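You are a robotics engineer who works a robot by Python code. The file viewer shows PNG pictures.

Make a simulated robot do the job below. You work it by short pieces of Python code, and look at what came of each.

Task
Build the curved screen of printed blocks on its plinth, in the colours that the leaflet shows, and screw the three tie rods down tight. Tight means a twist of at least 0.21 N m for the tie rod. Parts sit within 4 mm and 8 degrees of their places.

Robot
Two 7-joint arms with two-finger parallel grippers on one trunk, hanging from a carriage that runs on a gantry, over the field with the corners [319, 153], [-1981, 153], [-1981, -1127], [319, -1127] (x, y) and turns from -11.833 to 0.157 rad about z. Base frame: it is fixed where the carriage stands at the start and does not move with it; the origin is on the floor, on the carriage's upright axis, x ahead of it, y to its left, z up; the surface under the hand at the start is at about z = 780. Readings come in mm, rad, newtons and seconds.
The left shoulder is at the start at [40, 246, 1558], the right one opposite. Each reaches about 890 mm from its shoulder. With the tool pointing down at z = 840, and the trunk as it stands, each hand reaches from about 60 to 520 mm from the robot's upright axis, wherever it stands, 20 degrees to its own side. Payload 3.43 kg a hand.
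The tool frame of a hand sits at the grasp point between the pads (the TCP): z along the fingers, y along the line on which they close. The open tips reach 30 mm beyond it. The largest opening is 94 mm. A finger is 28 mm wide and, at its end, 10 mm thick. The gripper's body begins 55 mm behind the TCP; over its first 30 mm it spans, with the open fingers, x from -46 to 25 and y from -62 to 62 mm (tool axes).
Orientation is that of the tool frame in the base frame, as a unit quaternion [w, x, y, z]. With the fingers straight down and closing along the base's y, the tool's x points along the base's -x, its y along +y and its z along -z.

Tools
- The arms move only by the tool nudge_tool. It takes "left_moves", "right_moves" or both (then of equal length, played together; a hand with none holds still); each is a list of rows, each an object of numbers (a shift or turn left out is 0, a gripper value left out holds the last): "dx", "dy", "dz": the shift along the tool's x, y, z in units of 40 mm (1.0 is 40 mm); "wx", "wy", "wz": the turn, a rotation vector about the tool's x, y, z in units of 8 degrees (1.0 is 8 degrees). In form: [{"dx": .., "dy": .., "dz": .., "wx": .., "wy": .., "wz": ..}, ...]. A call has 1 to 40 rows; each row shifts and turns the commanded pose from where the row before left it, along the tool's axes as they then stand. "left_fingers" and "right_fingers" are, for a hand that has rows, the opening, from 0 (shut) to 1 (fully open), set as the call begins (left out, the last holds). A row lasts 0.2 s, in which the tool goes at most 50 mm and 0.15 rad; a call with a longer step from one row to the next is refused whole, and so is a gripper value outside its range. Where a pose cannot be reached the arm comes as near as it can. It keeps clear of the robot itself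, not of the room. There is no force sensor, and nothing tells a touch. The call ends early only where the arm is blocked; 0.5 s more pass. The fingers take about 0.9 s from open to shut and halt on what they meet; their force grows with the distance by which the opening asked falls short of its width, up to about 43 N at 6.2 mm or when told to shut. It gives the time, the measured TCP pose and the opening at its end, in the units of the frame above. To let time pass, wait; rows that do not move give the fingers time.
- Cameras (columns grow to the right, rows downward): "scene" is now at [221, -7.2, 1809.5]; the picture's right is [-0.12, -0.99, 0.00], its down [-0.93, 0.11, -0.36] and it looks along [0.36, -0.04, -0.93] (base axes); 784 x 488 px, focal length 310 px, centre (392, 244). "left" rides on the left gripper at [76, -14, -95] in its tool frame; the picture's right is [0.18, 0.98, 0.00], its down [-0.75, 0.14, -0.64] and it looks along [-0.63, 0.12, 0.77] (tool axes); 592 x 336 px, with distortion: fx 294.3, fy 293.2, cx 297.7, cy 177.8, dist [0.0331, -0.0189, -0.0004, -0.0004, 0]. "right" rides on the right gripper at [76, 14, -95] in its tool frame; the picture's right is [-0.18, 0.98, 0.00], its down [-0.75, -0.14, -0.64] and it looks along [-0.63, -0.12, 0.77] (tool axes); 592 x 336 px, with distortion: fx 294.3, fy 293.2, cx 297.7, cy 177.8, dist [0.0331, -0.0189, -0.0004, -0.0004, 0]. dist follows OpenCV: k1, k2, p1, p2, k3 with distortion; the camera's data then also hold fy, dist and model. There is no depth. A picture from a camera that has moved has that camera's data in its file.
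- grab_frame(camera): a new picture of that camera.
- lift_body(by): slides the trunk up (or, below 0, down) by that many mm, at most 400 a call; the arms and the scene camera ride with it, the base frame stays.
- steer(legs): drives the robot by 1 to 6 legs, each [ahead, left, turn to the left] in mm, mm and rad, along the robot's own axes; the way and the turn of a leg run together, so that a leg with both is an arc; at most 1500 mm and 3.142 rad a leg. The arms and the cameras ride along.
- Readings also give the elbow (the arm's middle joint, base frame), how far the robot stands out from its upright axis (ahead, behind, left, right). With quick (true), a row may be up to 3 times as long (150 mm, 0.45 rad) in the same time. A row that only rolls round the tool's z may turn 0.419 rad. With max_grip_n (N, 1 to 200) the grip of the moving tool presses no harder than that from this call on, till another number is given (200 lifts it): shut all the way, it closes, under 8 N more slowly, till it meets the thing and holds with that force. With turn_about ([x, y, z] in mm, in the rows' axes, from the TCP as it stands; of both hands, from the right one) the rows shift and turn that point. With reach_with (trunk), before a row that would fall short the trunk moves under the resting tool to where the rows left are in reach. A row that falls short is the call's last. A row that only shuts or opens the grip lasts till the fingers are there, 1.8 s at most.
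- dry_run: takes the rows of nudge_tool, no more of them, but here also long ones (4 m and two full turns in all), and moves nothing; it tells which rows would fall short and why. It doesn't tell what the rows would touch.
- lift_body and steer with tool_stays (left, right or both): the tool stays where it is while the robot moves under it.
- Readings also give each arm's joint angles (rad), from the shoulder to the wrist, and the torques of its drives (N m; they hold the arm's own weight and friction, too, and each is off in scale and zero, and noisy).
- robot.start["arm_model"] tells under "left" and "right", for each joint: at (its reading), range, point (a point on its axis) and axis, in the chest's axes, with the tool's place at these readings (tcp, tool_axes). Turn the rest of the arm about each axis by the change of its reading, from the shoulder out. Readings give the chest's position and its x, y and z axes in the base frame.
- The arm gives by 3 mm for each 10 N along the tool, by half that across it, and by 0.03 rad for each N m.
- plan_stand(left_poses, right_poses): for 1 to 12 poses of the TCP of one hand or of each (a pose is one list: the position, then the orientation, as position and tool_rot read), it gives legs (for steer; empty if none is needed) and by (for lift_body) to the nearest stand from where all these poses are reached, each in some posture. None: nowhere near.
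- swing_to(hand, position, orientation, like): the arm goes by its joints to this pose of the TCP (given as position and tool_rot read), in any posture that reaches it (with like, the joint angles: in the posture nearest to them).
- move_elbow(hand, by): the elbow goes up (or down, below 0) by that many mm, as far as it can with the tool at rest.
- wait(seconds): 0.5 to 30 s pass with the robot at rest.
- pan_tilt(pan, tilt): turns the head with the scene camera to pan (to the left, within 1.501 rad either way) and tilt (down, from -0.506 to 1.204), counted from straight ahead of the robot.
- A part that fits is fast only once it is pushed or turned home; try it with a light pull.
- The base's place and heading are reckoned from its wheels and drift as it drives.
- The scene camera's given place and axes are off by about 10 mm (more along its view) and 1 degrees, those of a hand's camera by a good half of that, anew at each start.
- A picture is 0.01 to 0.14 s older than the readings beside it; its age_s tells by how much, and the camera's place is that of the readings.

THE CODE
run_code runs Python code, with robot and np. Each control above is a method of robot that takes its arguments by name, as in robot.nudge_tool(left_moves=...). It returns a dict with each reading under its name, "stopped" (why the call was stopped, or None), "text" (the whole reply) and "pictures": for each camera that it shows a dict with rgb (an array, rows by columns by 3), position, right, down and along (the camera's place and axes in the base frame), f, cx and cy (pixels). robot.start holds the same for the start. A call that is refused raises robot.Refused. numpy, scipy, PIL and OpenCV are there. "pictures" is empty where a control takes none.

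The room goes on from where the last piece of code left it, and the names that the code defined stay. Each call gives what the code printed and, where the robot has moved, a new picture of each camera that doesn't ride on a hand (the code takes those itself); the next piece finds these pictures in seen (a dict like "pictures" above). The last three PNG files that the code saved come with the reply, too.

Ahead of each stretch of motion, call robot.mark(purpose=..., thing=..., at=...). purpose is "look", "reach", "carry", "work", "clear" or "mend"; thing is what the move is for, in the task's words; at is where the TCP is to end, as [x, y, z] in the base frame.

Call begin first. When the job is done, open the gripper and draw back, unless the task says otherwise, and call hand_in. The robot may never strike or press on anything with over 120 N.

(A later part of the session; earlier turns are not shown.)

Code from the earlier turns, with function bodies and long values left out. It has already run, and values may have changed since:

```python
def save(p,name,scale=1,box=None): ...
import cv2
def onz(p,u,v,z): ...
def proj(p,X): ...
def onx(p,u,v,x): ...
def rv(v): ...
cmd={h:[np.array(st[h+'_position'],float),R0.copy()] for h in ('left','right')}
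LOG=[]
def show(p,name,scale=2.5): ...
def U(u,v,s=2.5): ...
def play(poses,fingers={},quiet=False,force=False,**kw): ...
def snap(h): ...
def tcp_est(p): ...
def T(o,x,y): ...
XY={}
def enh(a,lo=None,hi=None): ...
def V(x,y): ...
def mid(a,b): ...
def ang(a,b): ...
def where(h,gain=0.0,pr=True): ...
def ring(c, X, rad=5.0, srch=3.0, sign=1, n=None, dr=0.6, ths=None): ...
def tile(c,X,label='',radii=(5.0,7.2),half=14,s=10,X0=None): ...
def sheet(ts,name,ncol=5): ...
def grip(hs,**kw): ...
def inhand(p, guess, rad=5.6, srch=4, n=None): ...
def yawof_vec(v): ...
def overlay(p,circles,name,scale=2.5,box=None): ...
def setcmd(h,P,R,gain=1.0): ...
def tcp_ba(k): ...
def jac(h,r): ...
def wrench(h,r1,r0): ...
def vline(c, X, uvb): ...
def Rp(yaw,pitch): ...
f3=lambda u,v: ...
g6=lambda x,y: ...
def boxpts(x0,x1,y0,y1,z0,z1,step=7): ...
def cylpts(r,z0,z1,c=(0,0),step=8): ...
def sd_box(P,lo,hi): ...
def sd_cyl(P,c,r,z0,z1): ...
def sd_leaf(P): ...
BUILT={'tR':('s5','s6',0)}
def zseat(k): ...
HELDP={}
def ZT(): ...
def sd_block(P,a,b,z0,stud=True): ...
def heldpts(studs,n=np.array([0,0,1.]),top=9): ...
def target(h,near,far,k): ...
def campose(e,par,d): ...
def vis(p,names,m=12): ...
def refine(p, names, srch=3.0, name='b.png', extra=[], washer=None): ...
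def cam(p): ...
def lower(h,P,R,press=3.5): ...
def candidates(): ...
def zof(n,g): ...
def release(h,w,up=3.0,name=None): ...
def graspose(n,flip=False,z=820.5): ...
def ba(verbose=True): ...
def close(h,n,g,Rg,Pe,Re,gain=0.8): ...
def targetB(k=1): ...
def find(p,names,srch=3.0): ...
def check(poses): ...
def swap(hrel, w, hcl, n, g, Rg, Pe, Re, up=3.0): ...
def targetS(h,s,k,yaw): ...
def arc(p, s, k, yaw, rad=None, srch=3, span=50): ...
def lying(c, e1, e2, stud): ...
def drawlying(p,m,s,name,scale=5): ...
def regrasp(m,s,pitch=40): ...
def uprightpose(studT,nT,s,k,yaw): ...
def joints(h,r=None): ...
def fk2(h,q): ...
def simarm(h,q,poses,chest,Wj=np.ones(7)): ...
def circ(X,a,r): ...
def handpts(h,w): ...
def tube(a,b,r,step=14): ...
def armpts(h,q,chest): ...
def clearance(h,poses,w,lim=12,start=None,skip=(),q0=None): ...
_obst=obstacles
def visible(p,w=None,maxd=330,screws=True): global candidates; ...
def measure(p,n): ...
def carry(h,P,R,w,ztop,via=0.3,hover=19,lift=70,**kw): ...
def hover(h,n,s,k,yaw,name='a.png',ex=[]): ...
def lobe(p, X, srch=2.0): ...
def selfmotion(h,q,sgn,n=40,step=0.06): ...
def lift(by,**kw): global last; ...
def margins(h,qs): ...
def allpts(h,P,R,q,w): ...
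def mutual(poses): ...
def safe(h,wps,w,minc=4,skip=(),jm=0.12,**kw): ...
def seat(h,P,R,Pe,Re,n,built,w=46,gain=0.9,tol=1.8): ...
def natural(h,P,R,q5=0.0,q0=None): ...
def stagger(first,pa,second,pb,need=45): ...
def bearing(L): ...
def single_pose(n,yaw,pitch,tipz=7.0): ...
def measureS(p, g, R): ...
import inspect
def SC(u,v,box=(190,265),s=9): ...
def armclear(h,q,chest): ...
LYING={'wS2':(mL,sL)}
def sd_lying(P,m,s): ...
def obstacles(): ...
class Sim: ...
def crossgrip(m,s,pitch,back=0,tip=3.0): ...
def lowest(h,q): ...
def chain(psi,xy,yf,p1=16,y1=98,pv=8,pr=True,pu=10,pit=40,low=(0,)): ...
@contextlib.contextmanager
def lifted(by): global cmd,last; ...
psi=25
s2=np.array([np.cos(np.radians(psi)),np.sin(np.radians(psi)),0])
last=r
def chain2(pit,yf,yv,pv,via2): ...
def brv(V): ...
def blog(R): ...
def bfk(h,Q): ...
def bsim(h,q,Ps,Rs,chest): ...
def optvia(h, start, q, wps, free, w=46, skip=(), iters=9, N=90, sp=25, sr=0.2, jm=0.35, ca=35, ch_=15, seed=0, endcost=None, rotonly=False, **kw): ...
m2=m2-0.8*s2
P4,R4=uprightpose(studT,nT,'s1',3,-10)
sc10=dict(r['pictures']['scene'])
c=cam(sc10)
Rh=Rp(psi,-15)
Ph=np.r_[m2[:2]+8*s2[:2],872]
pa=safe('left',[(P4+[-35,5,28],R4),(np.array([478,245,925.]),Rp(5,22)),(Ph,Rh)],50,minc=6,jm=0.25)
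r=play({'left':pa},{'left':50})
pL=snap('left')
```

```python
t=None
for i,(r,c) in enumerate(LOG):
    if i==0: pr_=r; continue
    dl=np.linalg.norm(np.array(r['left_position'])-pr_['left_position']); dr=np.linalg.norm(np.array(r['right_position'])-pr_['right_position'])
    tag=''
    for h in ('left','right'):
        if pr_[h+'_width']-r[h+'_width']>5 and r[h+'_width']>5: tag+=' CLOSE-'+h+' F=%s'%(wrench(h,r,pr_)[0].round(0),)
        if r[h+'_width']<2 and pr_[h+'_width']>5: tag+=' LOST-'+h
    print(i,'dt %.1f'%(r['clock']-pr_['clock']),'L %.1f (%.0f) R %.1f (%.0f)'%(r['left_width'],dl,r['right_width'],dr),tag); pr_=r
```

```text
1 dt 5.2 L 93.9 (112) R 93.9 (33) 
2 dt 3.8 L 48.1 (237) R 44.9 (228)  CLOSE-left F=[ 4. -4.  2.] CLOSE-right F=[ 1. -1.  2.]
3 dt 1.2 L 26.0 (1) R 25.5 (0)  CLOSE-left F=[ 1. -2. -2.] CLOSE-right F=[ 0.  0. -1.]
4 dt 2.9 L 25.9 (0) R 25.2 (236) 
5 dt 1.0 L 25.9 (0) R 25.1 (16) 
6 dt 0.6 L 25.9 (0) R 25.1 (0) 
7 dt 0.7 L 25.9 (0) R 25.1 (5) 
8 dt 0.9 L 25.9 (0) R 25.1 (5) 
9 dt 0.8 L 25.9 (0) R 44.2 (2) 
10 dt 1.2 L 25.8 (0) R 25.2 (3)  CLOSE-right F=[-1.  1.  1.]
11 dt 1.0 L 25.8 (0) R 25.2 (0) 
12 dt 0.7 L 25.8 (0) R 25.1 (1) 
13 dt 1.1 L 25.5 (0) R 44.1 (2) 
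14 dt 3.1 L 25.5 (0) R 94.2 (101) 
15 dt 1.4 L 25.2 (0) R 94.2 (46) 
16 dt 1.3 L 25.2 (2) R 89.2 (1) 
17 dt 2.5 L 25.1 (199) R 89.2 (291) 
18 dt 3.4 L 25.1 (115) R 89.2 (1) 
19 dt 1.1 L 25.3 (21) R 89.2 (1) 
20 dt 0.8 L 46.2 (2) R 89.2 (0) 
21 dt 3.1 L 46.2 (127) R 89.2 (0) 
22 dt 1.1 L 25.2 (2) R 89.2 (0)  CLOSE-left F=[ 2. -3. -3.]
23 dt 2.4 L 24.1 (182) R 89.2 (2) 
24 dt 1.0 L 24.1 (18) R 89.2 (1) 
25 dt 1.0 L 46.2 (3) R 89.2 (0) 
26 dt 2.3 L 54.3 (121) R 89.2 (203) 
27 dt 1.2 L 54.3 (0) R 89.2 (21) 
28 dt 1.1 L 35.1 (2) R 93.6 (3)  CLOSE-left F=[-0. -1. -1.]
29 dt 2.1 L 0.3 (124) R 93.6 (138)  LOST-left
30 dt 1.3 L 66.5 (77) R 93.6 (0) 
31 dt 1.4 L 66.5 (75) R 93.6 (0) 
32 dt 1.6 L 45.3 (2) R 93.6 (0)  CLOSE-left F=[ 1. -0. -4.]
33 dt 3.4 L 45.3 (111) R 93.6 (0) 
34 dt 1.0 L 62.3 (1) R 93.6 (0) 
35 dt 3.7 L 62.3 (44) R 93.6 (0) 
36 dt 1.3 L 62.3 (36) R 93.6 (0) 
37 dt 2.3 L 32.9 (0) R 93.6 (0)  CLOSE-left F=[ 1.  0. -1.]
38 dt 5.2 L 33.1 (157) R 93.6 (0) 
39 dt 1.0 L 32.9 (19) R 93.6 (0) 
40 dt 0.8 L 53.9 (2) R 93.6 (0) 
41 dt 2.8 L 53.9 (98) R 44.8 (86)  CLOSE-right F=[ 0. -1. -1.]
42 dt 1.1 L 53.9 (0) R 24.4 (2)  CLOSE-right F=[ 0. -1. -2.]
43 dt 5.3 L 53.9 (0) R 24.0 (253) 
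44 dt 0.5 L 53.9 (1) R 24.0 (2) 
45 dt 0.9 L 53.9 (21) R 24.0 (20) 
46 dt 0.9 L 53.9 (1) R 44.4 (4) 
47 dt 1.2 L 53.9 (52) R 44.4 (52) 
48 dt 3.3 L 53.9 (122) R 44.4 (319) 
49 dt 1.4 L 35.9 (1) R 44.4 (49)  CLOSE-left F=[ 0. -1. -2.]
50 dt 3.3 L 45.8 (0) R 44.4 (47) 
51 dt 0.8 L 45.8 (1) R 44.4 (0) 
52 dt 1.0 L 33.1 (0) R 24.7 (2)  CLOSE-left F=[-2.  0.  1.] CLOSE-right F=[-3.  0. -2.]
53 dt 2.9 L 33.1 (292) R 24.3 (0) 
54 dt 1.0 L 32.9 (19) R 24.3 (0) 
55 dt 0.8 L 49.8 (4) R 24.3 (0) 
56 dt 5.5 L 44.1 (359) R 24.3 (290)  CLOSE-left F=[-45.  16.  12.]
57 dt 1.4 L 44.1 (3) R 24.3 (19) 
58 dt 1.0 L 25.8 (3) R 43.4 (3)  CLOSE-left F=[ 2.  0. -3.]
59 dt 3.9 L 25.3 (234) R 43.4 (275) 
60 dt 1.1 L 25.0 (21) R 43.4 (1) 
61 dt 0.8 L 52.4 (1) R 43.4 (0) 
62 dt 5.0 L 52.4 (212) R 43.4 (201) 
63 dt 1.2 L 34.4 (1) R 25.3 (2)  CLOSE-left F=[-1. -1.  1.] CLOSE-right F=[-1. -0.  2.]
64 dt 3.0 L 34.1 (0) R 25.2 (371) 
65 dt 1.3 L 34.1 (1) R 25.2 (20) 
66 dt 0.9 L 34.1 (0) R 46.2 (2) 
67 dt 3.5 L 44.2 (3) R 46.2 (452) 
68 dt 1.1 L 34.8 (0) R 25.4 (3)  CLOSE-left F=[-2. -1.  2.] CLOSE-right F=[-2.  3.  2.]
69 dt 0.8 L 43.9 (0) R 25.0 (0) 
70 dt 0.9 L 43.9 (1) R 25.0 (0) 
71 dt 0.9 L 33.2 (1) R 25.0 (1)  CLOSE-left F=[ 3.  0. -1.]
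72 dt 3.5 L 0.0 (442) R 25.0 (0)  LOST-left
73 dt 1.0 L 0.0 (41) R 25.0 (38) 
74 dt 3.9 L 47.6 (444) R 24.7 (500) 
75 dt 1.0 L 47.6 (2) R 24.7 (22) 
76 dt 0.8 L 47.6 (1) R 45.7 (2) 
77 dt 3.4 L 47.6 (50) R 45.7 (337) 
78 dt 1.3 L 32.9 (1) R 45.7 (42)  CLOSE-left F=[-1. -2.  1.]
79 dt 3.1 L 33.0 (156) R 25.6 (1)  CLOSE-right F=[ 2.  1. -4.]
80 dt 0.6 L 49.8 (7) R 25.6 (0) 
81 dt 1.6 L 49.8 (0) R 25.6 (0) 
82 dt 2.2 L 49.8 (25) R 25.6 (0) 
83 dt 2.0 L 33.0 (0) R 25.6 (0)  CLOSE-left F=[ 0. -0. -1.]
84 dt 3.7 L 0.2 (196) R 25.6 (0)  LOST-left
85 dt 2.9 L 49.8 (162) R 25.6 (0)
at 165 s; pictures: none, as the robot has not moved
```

```python
e=np.array([s2[1],-s2[0],0]); m2=m2+2.8*e+1.6*s2; m2[2]=ZT()+16.6; psi=24.2; s2=np.array([np.cos(np.radians(psi)),np.sin(np.radians(psi)),0]); LYING['wS2']=(m2,s2)
drawlying(pL,m2,s2,'b.png')
g3,R3=regrasp(m2,s2,34); g3=g3+4.5*s2+[0,0,-0.6]
setcmd('left',*tcp_est(pL),0.7)
pa=safe('left',[(g3-20*R3[:,2]+[0,0,4],R3),(g3,R3)],50,minc=2,jm=0.25,vmax=30)
robot.mark(purpose='mend',thing='fallen white single block',at=g3.tolist())
r=play({'left':pa})
pL=snap('left'); show(pL,'a.png',2); print(tcp_est(pL)[0]-g3); drawlying(pL,m2,s2,'c.png')
```

```text
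left 4 rows; clearance [(2.9, 'fingers', 'table', 'row 3'), (7.2, 'fingers', 'wS2', 'row 2')] end q [ 0.16  0.02  0.38  0.84 -0.54 -1.59  0.6 ] margin 0.33 j2
left pos [454.4 277.1 814. ] d [-0.23 -0.65 -1.73] drot(deg) [0.15 0.05 0.02] yaw 24.3 w 49.8 elb [276.1, 265.6, 1189.9] q [0.159, 0.017, 0.374, 0.838, -0.525, -1.588, 0.592]
 t 166.4 chest [154.6, -0.0, 1517.6] stopped None
[-0.68 -1.39 -1.27]
at 166 s; pictures: scene, b.png, a.png, c.png
```

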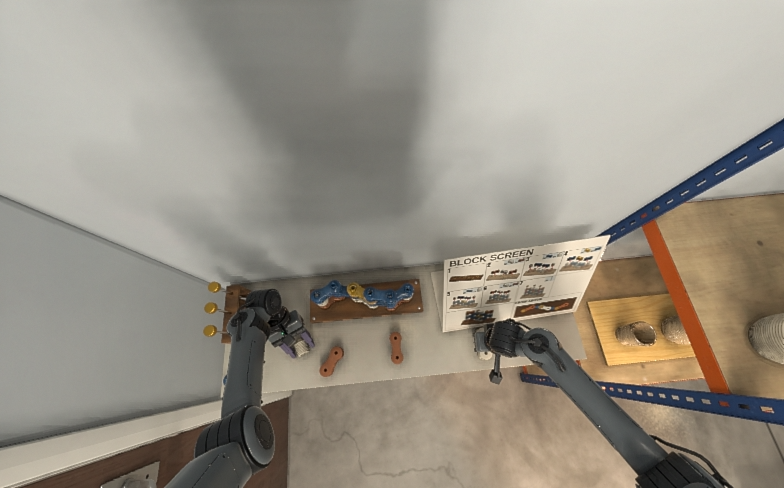

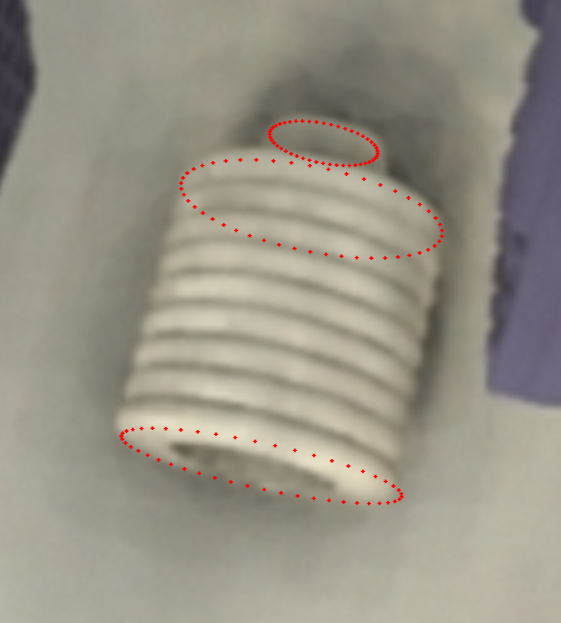

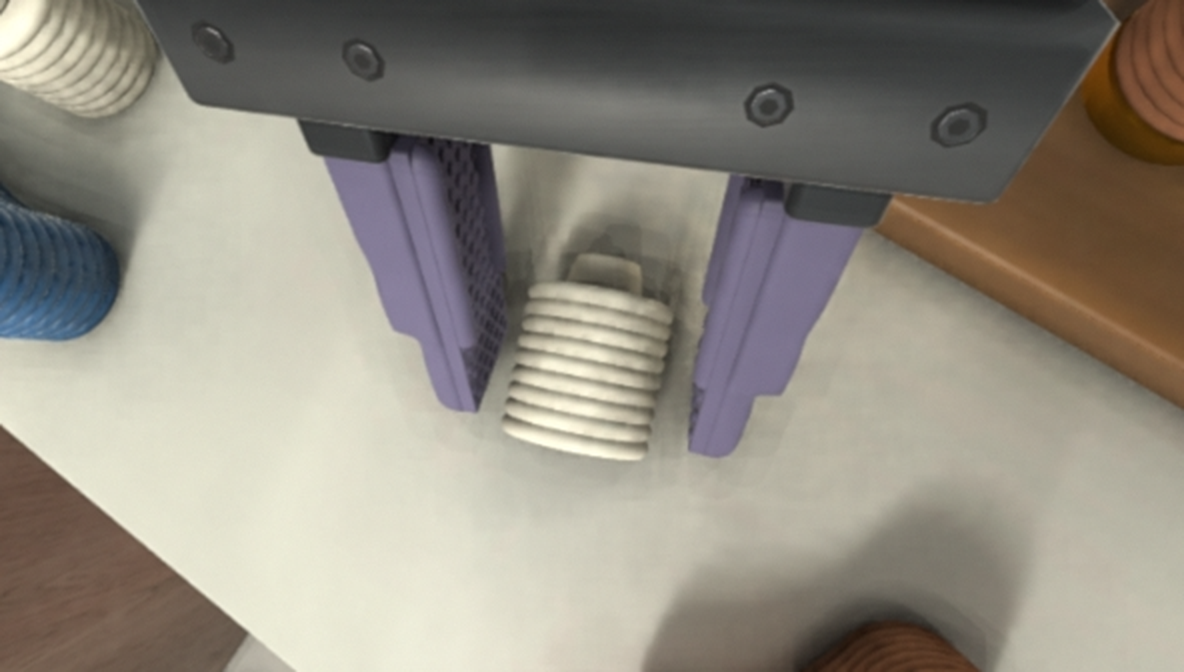

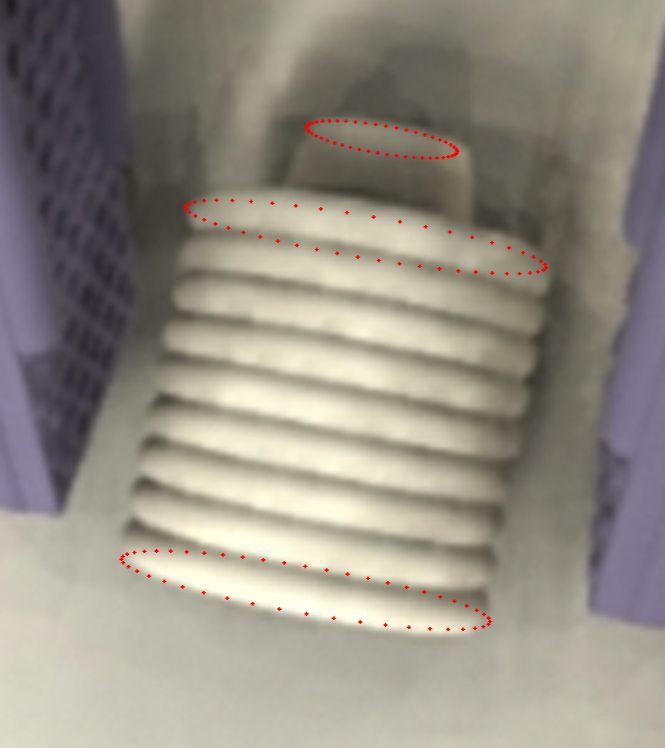

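```python
r=grip(['left'],max_grip_n=10,quiet=True); print(r['left_width'],r['clock'])
pA=snap('left'); drawlying(pA,m2,s2,'c.png')
Pg,Rg_=tcp_est(pA)
P0=cmd['left'][0].copy()
r=play({'left':[(P0+[0,0,z],R3) for z in (1,3,6,9)]},force=True)
pB=snap('left')
def pair(ps,name,box=(200,90,400,260),s=4):
    save(np.hstack([cv2.resize(np.ascontiguousarray(p['rgb'][::-1,::-1][box[1]:box[3],box[0]:box[2]]),None,fx=s,fy=s,interpolation=cv2.INTER_CUBIC) for p in ps]),name)
pair([pA,pB],'a.png')
```

```text
33.3 168.4
left pos [453.8 277.4 824.6] d [-0.83 -0.35 -0.13] drot(deg) [ 0.1  -0.07  0.16] yaw 24.4 w 33.1 elb [271.3, 261.4, 1185.1] q [0.138, 0.0, 0.398, 0.902, -0.545, -1.63, 0.595]
 t 169.6 chest [154.7, -0.0, 1517.6] stopped None
at 170 s; pictures: scene, c.png, a.png
```

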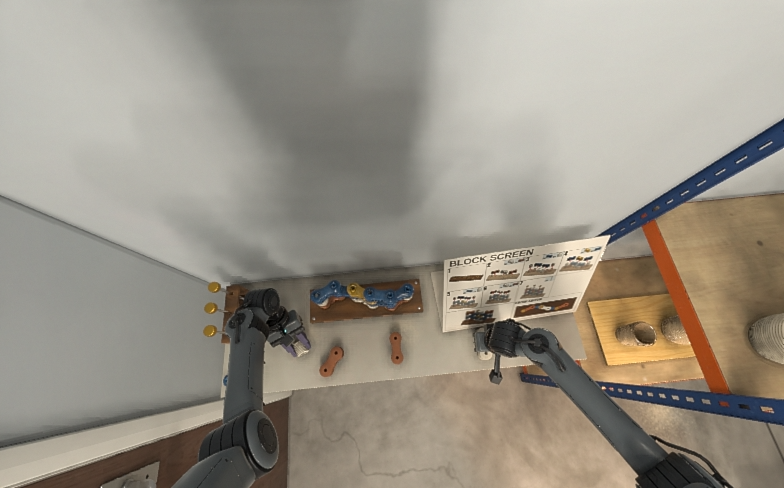

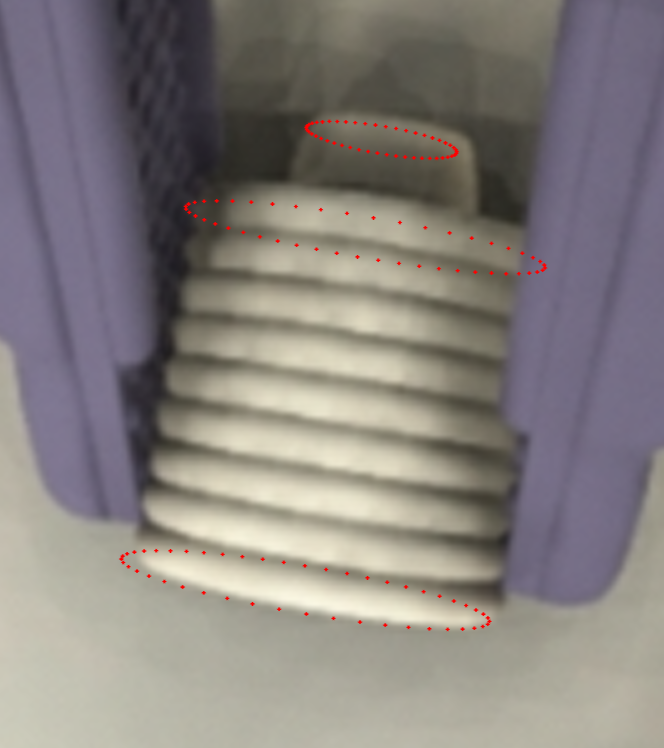

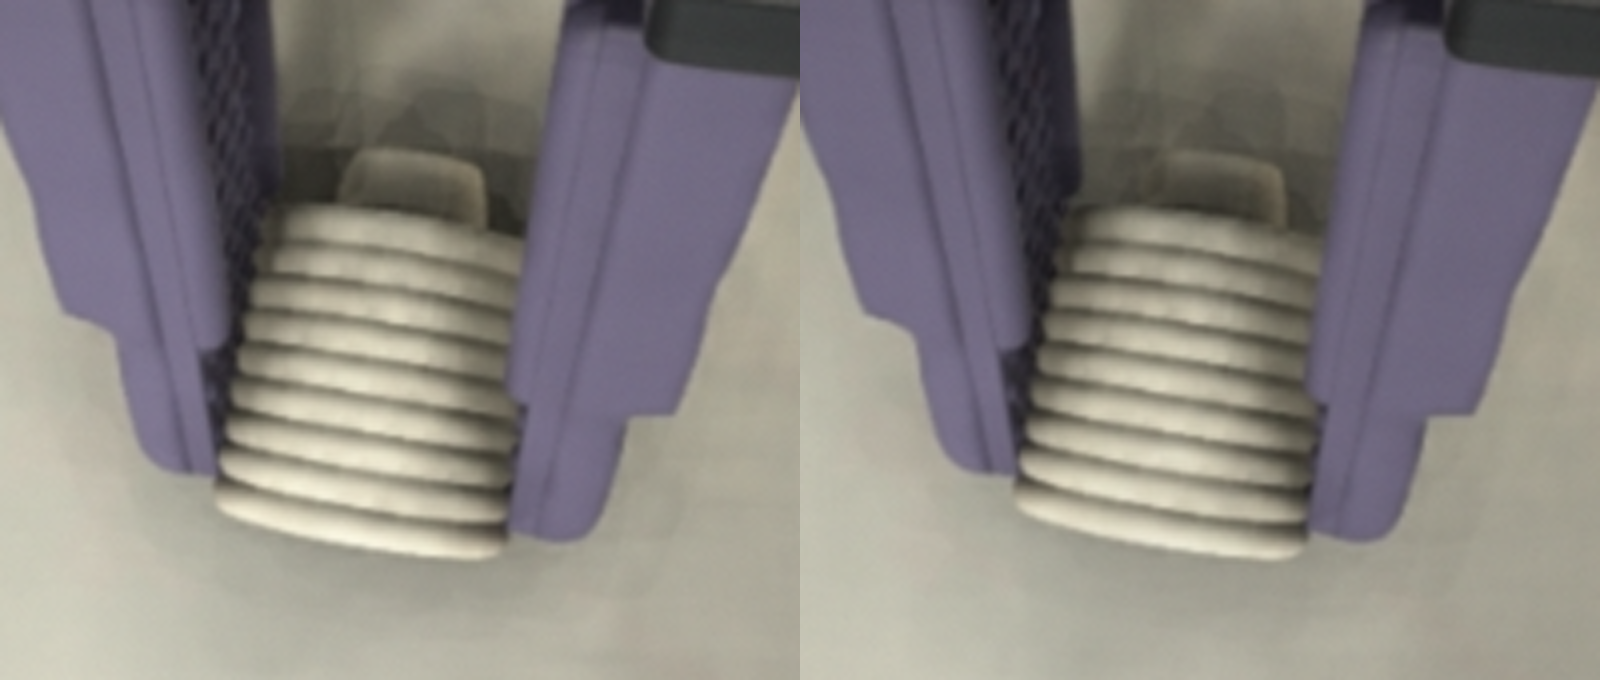

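```python
studT=Rg_.T@(m2+27.7*s2-Pg); nT=-Rg_.T@s2; print(studT,nT); studT[1]=0; nT[1]=0; nT/=np.linalg.norm(nT)
HELDP['left']=heldpts([studT],nT); LYING.pop('wS2'); P4,R4=uprightpose(studT,nT,'s1',3,-10); print(P4)
W=[(cmd['left'][0]+[0,0,8],R3),(np.array([462,255,850.]),Rp(12,0)),(np.array([485,225,905.]),Rp(-2,42)),(P4+[-35,3,38],R4),(P4+[0,0,31],R4),(P4+[0,0,20],R4)]
pa=safe('left',W,33,minc=6,jm=0.22,vmax=26,wmax=0.11,blend=[6,30,40,20,8]); print(clearance('left',pa,33,lim=25)); print([q.round(2) for q in clearance.q[::4]])
robot.mark(purpose='carry',thing='white single block to course 4, s1',at=P4.tolist())
r=play({'left':pa})
pL=snap('left'); PeL,ReL=tcp_est(pL); print(PeL-cmd['left'][0])
X=PeL+ReL@studT
overlay(pL,[(np.r_[XY['s1'],925.7],7.6,(0,255,0)),(np.r_[XY['s1'],915.],17.6,(0,255,0)),(np.r_[XY['s2'],925.7],7.6,(0,255,0)),(X-[0,0,44],17.7,(255,0,0)),(X,7.5,(255,0,0))],'a.png',5,box=(1000,500,2100,1600))
```

```text
[-22.29   0.97   6.78] [0.83 0.   0.56]
[549.63 201.1  947.01]
left 19 rows; clearance [] end q [-0.35  0.52 -0.58  1.78  0.34 -0.34  0.39] margin 0.36 j6
[(14.3, 'held', 'bLM', 'row 18'), (15.2, 'fingers', 'bLM', 'row 18'), (16.1, 'held', 'table', 'row 0'), (20.0, 'fingers', 'table', 'row 0')]
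[array([ 0.1 , -0.02,  0.41,  1.  , -0.57, -1.65,  0.6 ]), array([-0.18,  0.06,  0.11,  1.42, -0.56, -1.35,  0.7 ]), array([-0.35,  0.35, -0.3 ,  1.67, -0.15, -0.97,  0.7 ]), array([-0.42,  0.49, -0.54,  1.76,  0.31, -0.57,  0.47]), array([-0.4 ,  0.55, -0.57,  1.86,  0.37, -0.36,  0.37])]
left pos [549.1 200.6 966.3] d [-0.53 -0.5  -0.71] drot(deg) [-0.25  0.13  0.24] yaw -9.4 w 33.1 elb [117.2, 398.5, 1221.0] q [-0.339, 0.522, -0.585, 1.778, 0.342, -0.347, 0.396]
 t 173.8 chest [154.7, -0.0, 1516.9] stopped None
[-0.16 -0.51 -0.02]
at 174 s; pictures: scene, a.png
```

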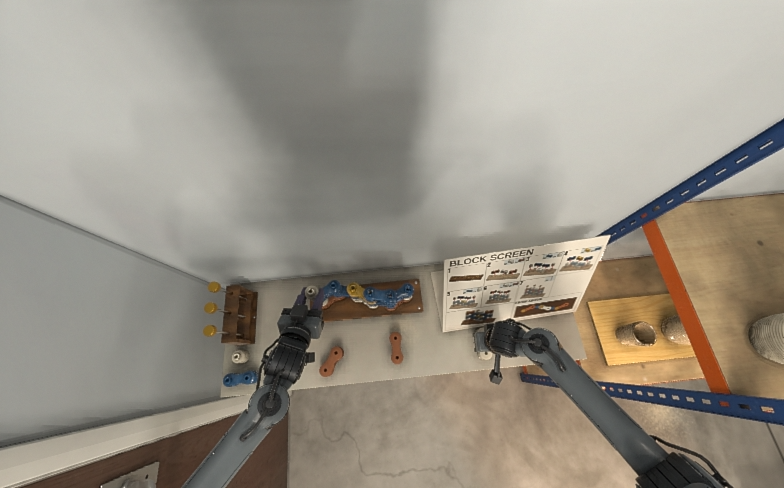

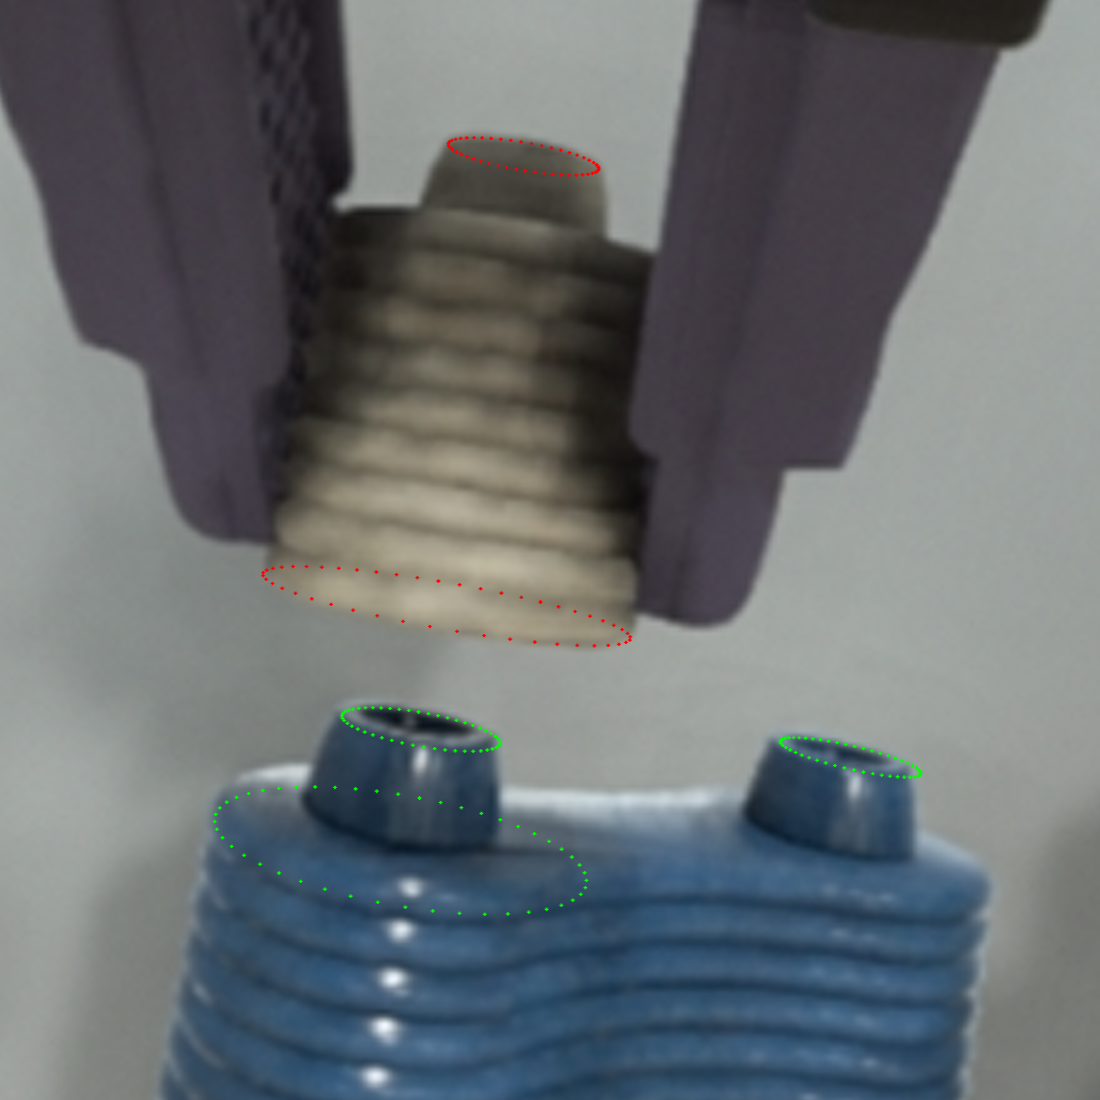

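```python
setcmd('left',PeL+[0,-0.7,0],ReL,0.9)
robot.mark(purpose='carry',thing='white single block to course 4, s1',at=P4.tolist())
pC=lower('left',P4,R4,press=2.0); print(last['left_width'])
PeL,ReL=tcp_est(pC); X=PeL+ReL@studT
overlay(pC,[(np.r_[XY['s1'],915.],17.6,(0,255,0)),(np.r_[XY['s2'],925.7],7.6,(0,255,0)),(X-[0,0,44],17.7,(255,0,0)),(X,7.5,(255,0,0))],'a.png',5,box=(1000,500,2100,1600))
```

```text
left seat: est-target [ 0.79  1.4  -0.55]
33.1
at 175 s; pictures: scene, a.png
```

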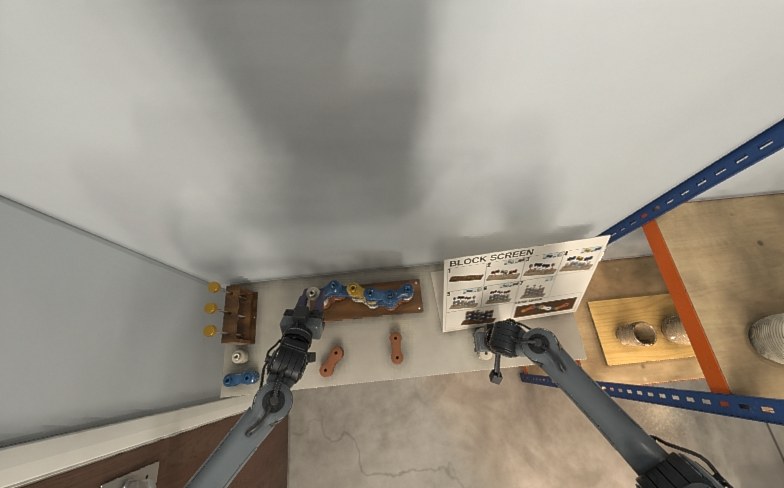

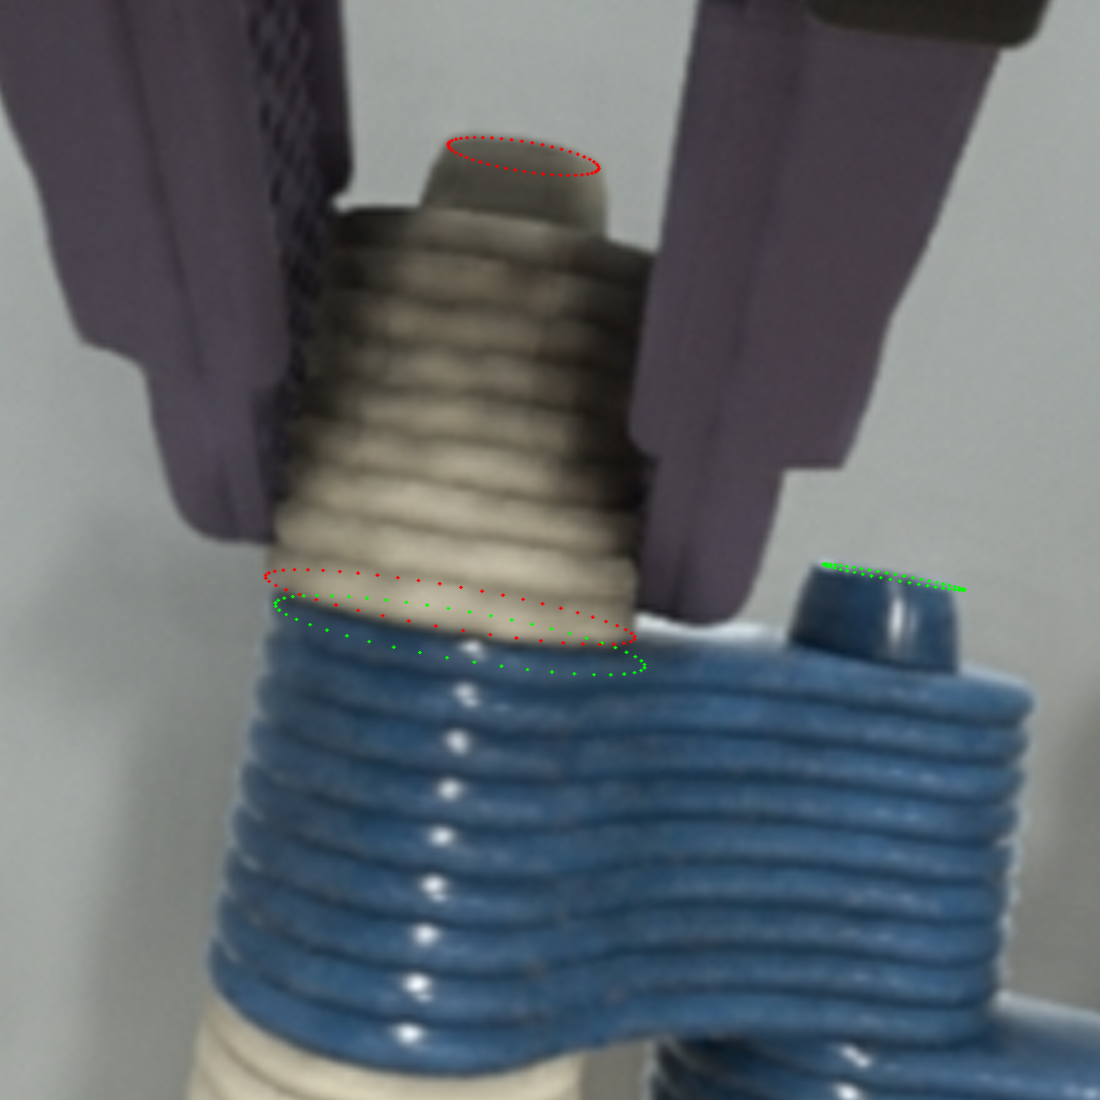

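```python
robot.mark(purpose='clear',thing='white single block just set',at=(P4+[-35,0,35]).tolist())
release('left',45,up=3.0); BUILT['wS2']=('s1','s1',3)
pD=snap('left'); pair([pC,pD],'a.png',box=(200,90,430,300),s=3)
g5,R5=single_pose('wS1',22.5,20,tipz=2.5); print(g5)
Pn=cmd['left'][0]
W=optvia('left',cmd['left'],last['left_joint angles'],[(Pn-45*R4[:,2]+[0,0,6],R4),(np.array([480,250,955.]),rv([0.15,0,0])@Rp(-2,34)),(np.array([432,384,903.]),rv([0.26,0,0])@Rp(19,5)),(g5-48*R5[:,2],R5)],[1,2],w=45,ca=50,iters=7,sr=0.12,sp=18)
pa=safe('left',W,45,minc=4,jm=0.25); print(clearance('left',pa,45,lim=20))
```

```text
left open 44.8
[430.06 449.24 815.61]
opt cost 13.6 margin 0.36 arm 46 handviol 1.7 len 10.3 [([492.0, 234.0, 951.0], -9, [-0.56, -0.2]), ([415.0, 388.0, 943.0], 13, [-0.06, -0.25])]
left 12 rows; clearance [(4.8, 'fingers', 'wS2', 'row 0'), (9.7, 'fingers', 'bLM', 'row 0')] end q [-0.42 -0.04  0.56  1.59 -0.34 -0.82  0.19] margin 0.36 j2
[(4.8, 'fingers', 'wS2', 'row 0'), (9.7, 'fingers', 'bLM', 'row 0'), (13.6, 'fingers', 'bLF', 'row 11'), (17.4, 'fingers', 'wS1', 'row 11')]
at 176 s; pictures: scene, a.png
```

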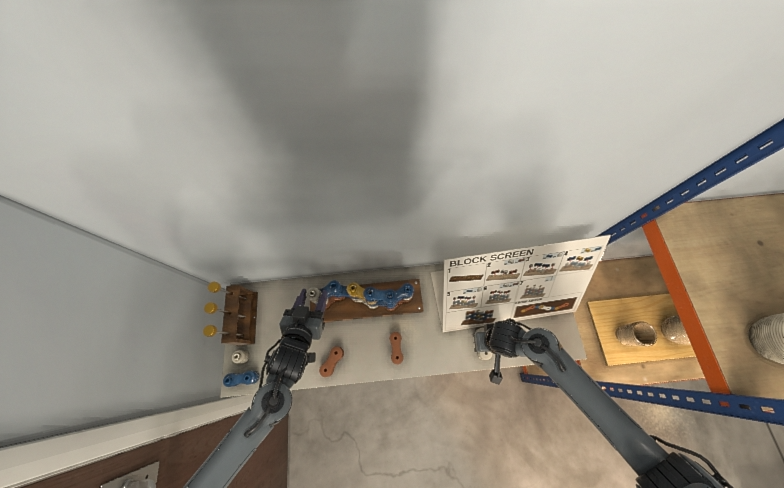

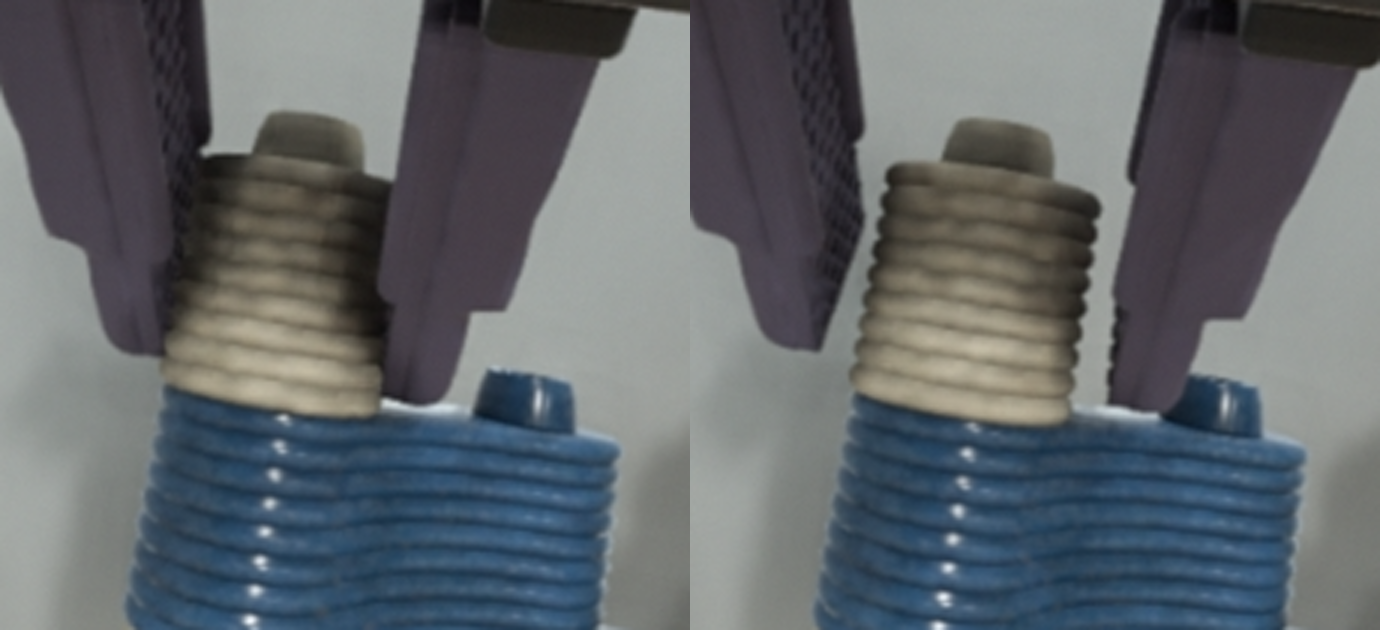

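```python
W2=[(Pn-58*R4[:,2]+[0,0,2],R4),(W[1][0]+[-14,8,12],W[1][1]),W[2],W[3]]
pa=safe('left',W2,45,minc=4,jm=0.25,blend=[15,40,40]); print(clearance('left',pa,45,lim=30))
robot.mark(purpose='reach',thing='last white single block',at=g5.tolist())
r=play({'left':pa})
pL=snap('left'); v=visible(pL); print(v); PeL,ReL=refine(pL,v); show(pL,'a.png',2)
```

```text
left 13 rows; clearance [(4.8, 'fingers', 'wS2', 'row 0'), (9.1, 'fingers', 'bLM', 'row 0')] end q [-0.43 -0.03  0.56  1.59 -0.34 -0.82  0.19] margin 0.37 j2
[(4.8, 'fingers', 'wS2', 'row 0'), (9.1, 'fingers', 'bLM', 'row 0'), (13.6, 'fingers', 'bLF', 'row 12'), (17.4, 'fingers', 'wS1', 'row 12'), (23.0, 'fingers', 'rack', 'row 12')]
left pos [414.9 446.4 861.3] d [0.01 3.45 0.59] drot(deg) [-0.02 -0.2  -0.26] yaw 22.3 w 44.8 elb [76.4, 261.8, 1197.7] q [-0.429, -0.01, 0.545, 1.583, -0.351, -0.815, 0.22]
 t 178.8 chest [154.7, -0.0, 1517.7] stopped None
['bLFa', 'wS1']
refined [414.44 443.69 860.78] shift [-0.33 -1.8  -0.91 -0.04  0.14 -0.11] res {'bLFa': 0.1, 'wS1': 0.4} vs cmd [-0.45  0.74  0.06]
at 179 s; pictures: scene, b.png, a.png
```

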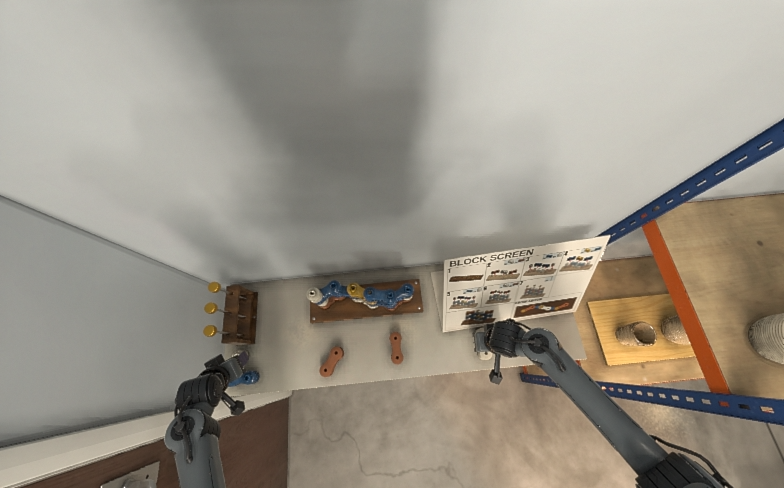

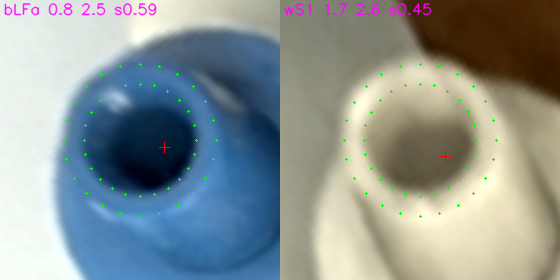

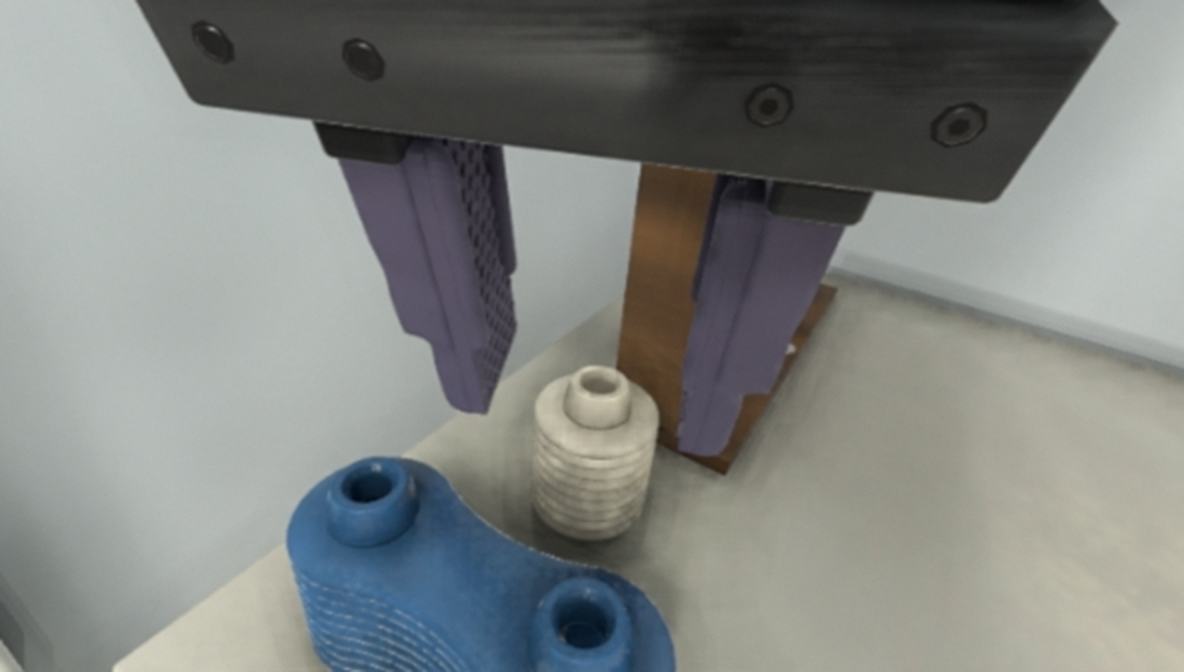

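```python
c=cam(pL); print('base corner',onz(c,*U(725,473,2),780.1),'side plate L',onz(c,*U(617,372,2),803), 'top',onx(c,*U(641,165,2),472))
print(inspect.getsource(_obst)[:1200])
setcmd('left',PeL,ReL,0.9)
pa=safe('left',[(g5-20*R5[:,2],R5),(g5,R5)],45,minc=2,skip=('wS1',),vmax=22)
r=play({'left':pa})
pL=snap('left'); PeL,ReL=refine(pL,['wS1','bLFa']); show(pL,'a.png',2)
```

```text
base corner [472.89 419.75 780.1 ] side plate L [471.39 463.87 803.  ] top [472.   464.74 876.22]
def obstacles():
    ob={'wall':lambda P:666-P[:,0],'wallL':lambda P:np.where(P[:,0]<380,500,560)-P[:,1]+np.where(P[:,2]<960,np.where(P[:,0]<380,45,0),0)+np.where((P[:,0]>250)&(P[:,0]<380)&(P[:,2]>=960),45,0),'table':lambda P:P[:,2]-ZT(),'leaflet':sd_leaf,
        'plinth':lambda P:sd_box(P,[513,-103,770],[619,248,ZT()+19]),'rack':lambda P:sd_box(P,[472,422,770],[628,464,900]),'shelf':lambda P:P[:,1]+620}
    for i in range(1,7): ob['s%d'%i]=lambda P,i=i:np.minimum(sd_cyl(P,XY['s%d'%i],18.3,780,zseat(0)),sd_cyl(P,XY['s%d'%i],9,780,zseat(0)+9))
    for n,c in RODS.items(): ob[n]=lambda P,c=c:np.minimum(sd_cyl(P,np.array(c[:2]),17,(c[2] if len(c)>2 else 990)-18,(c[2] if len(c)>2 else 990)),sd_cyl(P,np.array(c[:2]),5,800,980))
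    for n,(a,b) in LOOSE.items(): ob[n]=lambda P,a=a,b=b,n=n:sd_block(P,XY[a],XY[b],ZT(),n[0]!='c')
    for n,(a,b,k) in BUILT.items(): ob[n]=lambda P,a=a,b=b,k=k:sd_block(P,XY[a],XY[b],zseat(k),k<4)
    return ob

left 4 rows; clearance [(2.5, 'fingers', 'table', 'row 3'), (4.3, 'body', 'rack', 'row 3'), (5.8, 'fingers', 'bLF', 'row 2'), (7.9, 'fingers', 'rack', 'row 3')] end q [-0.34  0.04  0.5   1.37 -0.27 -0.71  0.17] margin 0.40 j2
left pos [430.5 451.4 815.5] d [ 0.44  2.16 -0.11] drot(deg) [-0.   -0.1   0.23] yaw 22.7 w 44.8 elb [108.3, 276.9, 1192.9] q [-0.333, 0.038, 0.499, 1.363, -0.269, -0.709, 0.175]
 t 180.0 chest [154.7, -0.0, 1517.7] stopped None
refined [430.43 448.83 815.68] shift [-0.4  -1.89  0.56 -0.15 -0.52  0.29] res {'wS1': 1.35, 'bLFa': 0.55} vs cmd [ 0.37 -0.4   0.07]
at 180 s; pictures: scene, b.png, a.png
```

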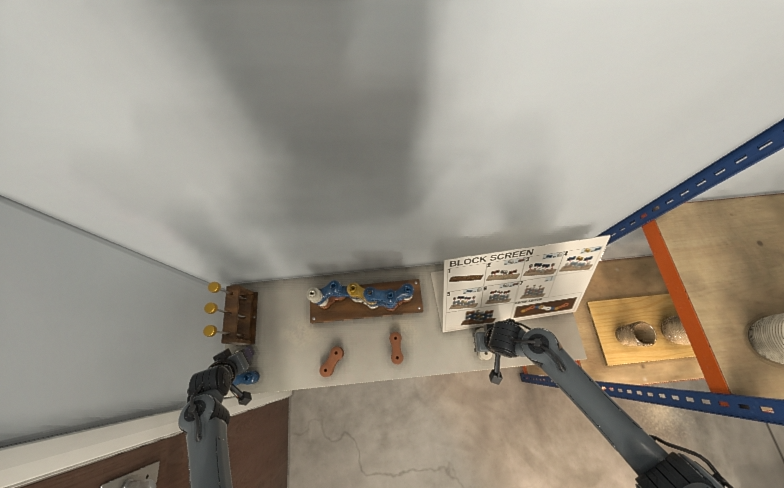

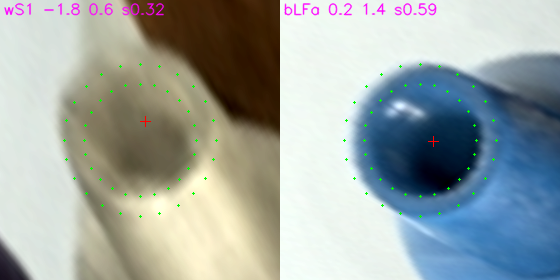

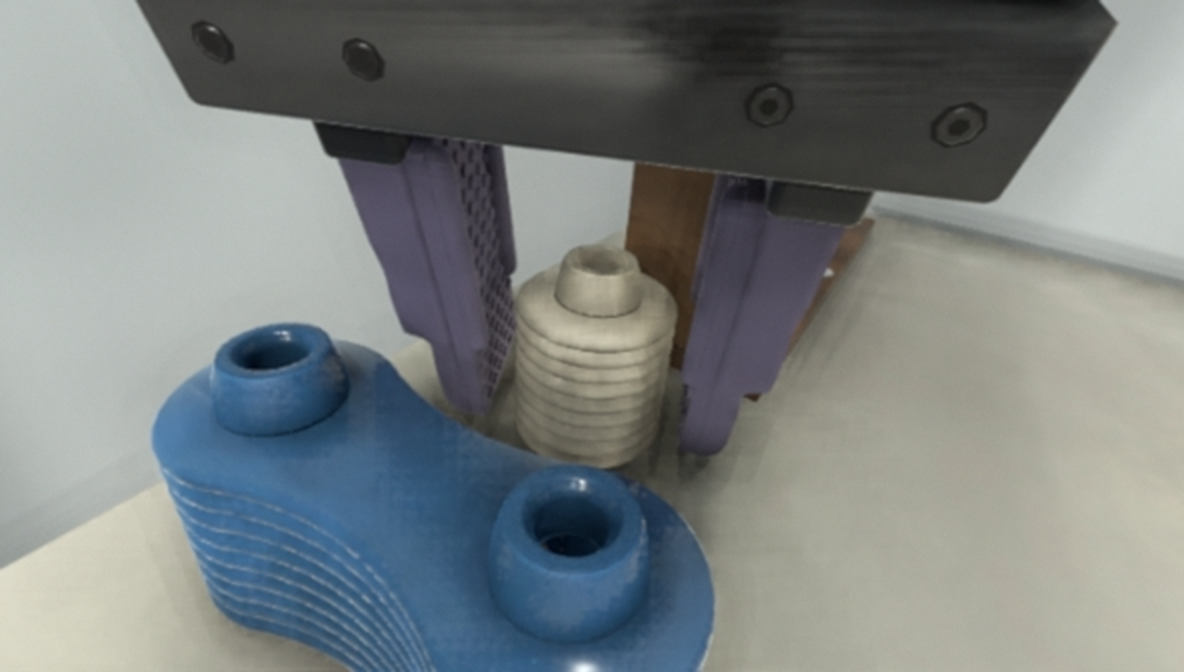

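```python
robot.mark(purpose='reach',thing='last white single block',at=g5.tolist())
r=grip(['left'],max_grip_n=10,quiet=True); print(r['left_width'],r['clock'])
pA=snap('left'); Pg,Rg_=tcp_est(pA); print(Pg-g5)
P0=cmd['left'][0].copy()
robot.mark(purpose='carry',thing='white single block to course 4, s6',at=[560,-50,952])
r=play({'left':[(P0+np.array([-0.25,-0.1,1])*z,R5) for z in (1,3,6,9)]},force=True)
pB=snap('left'); pair([pA,pB],'a.png')
```

```text
35.7 181.1
[ 0.67  1.45 -0.97]
left pos [429.1 450.8 824.2] d [ 1.29  2.46 -0.41] drot(deg) [-0.   -0.1   0.23] yaw 22.7 w 35.7 elb [106.8, 271.8, 1190.1] q [-0.351, 0.031, 0.506, 1.405, -0.281, -0.731, 0.185]
 t 182.2 chest [154.7, -0.0, 1517.6] stopped None
at 182 s; pictures: scene, a.png
```

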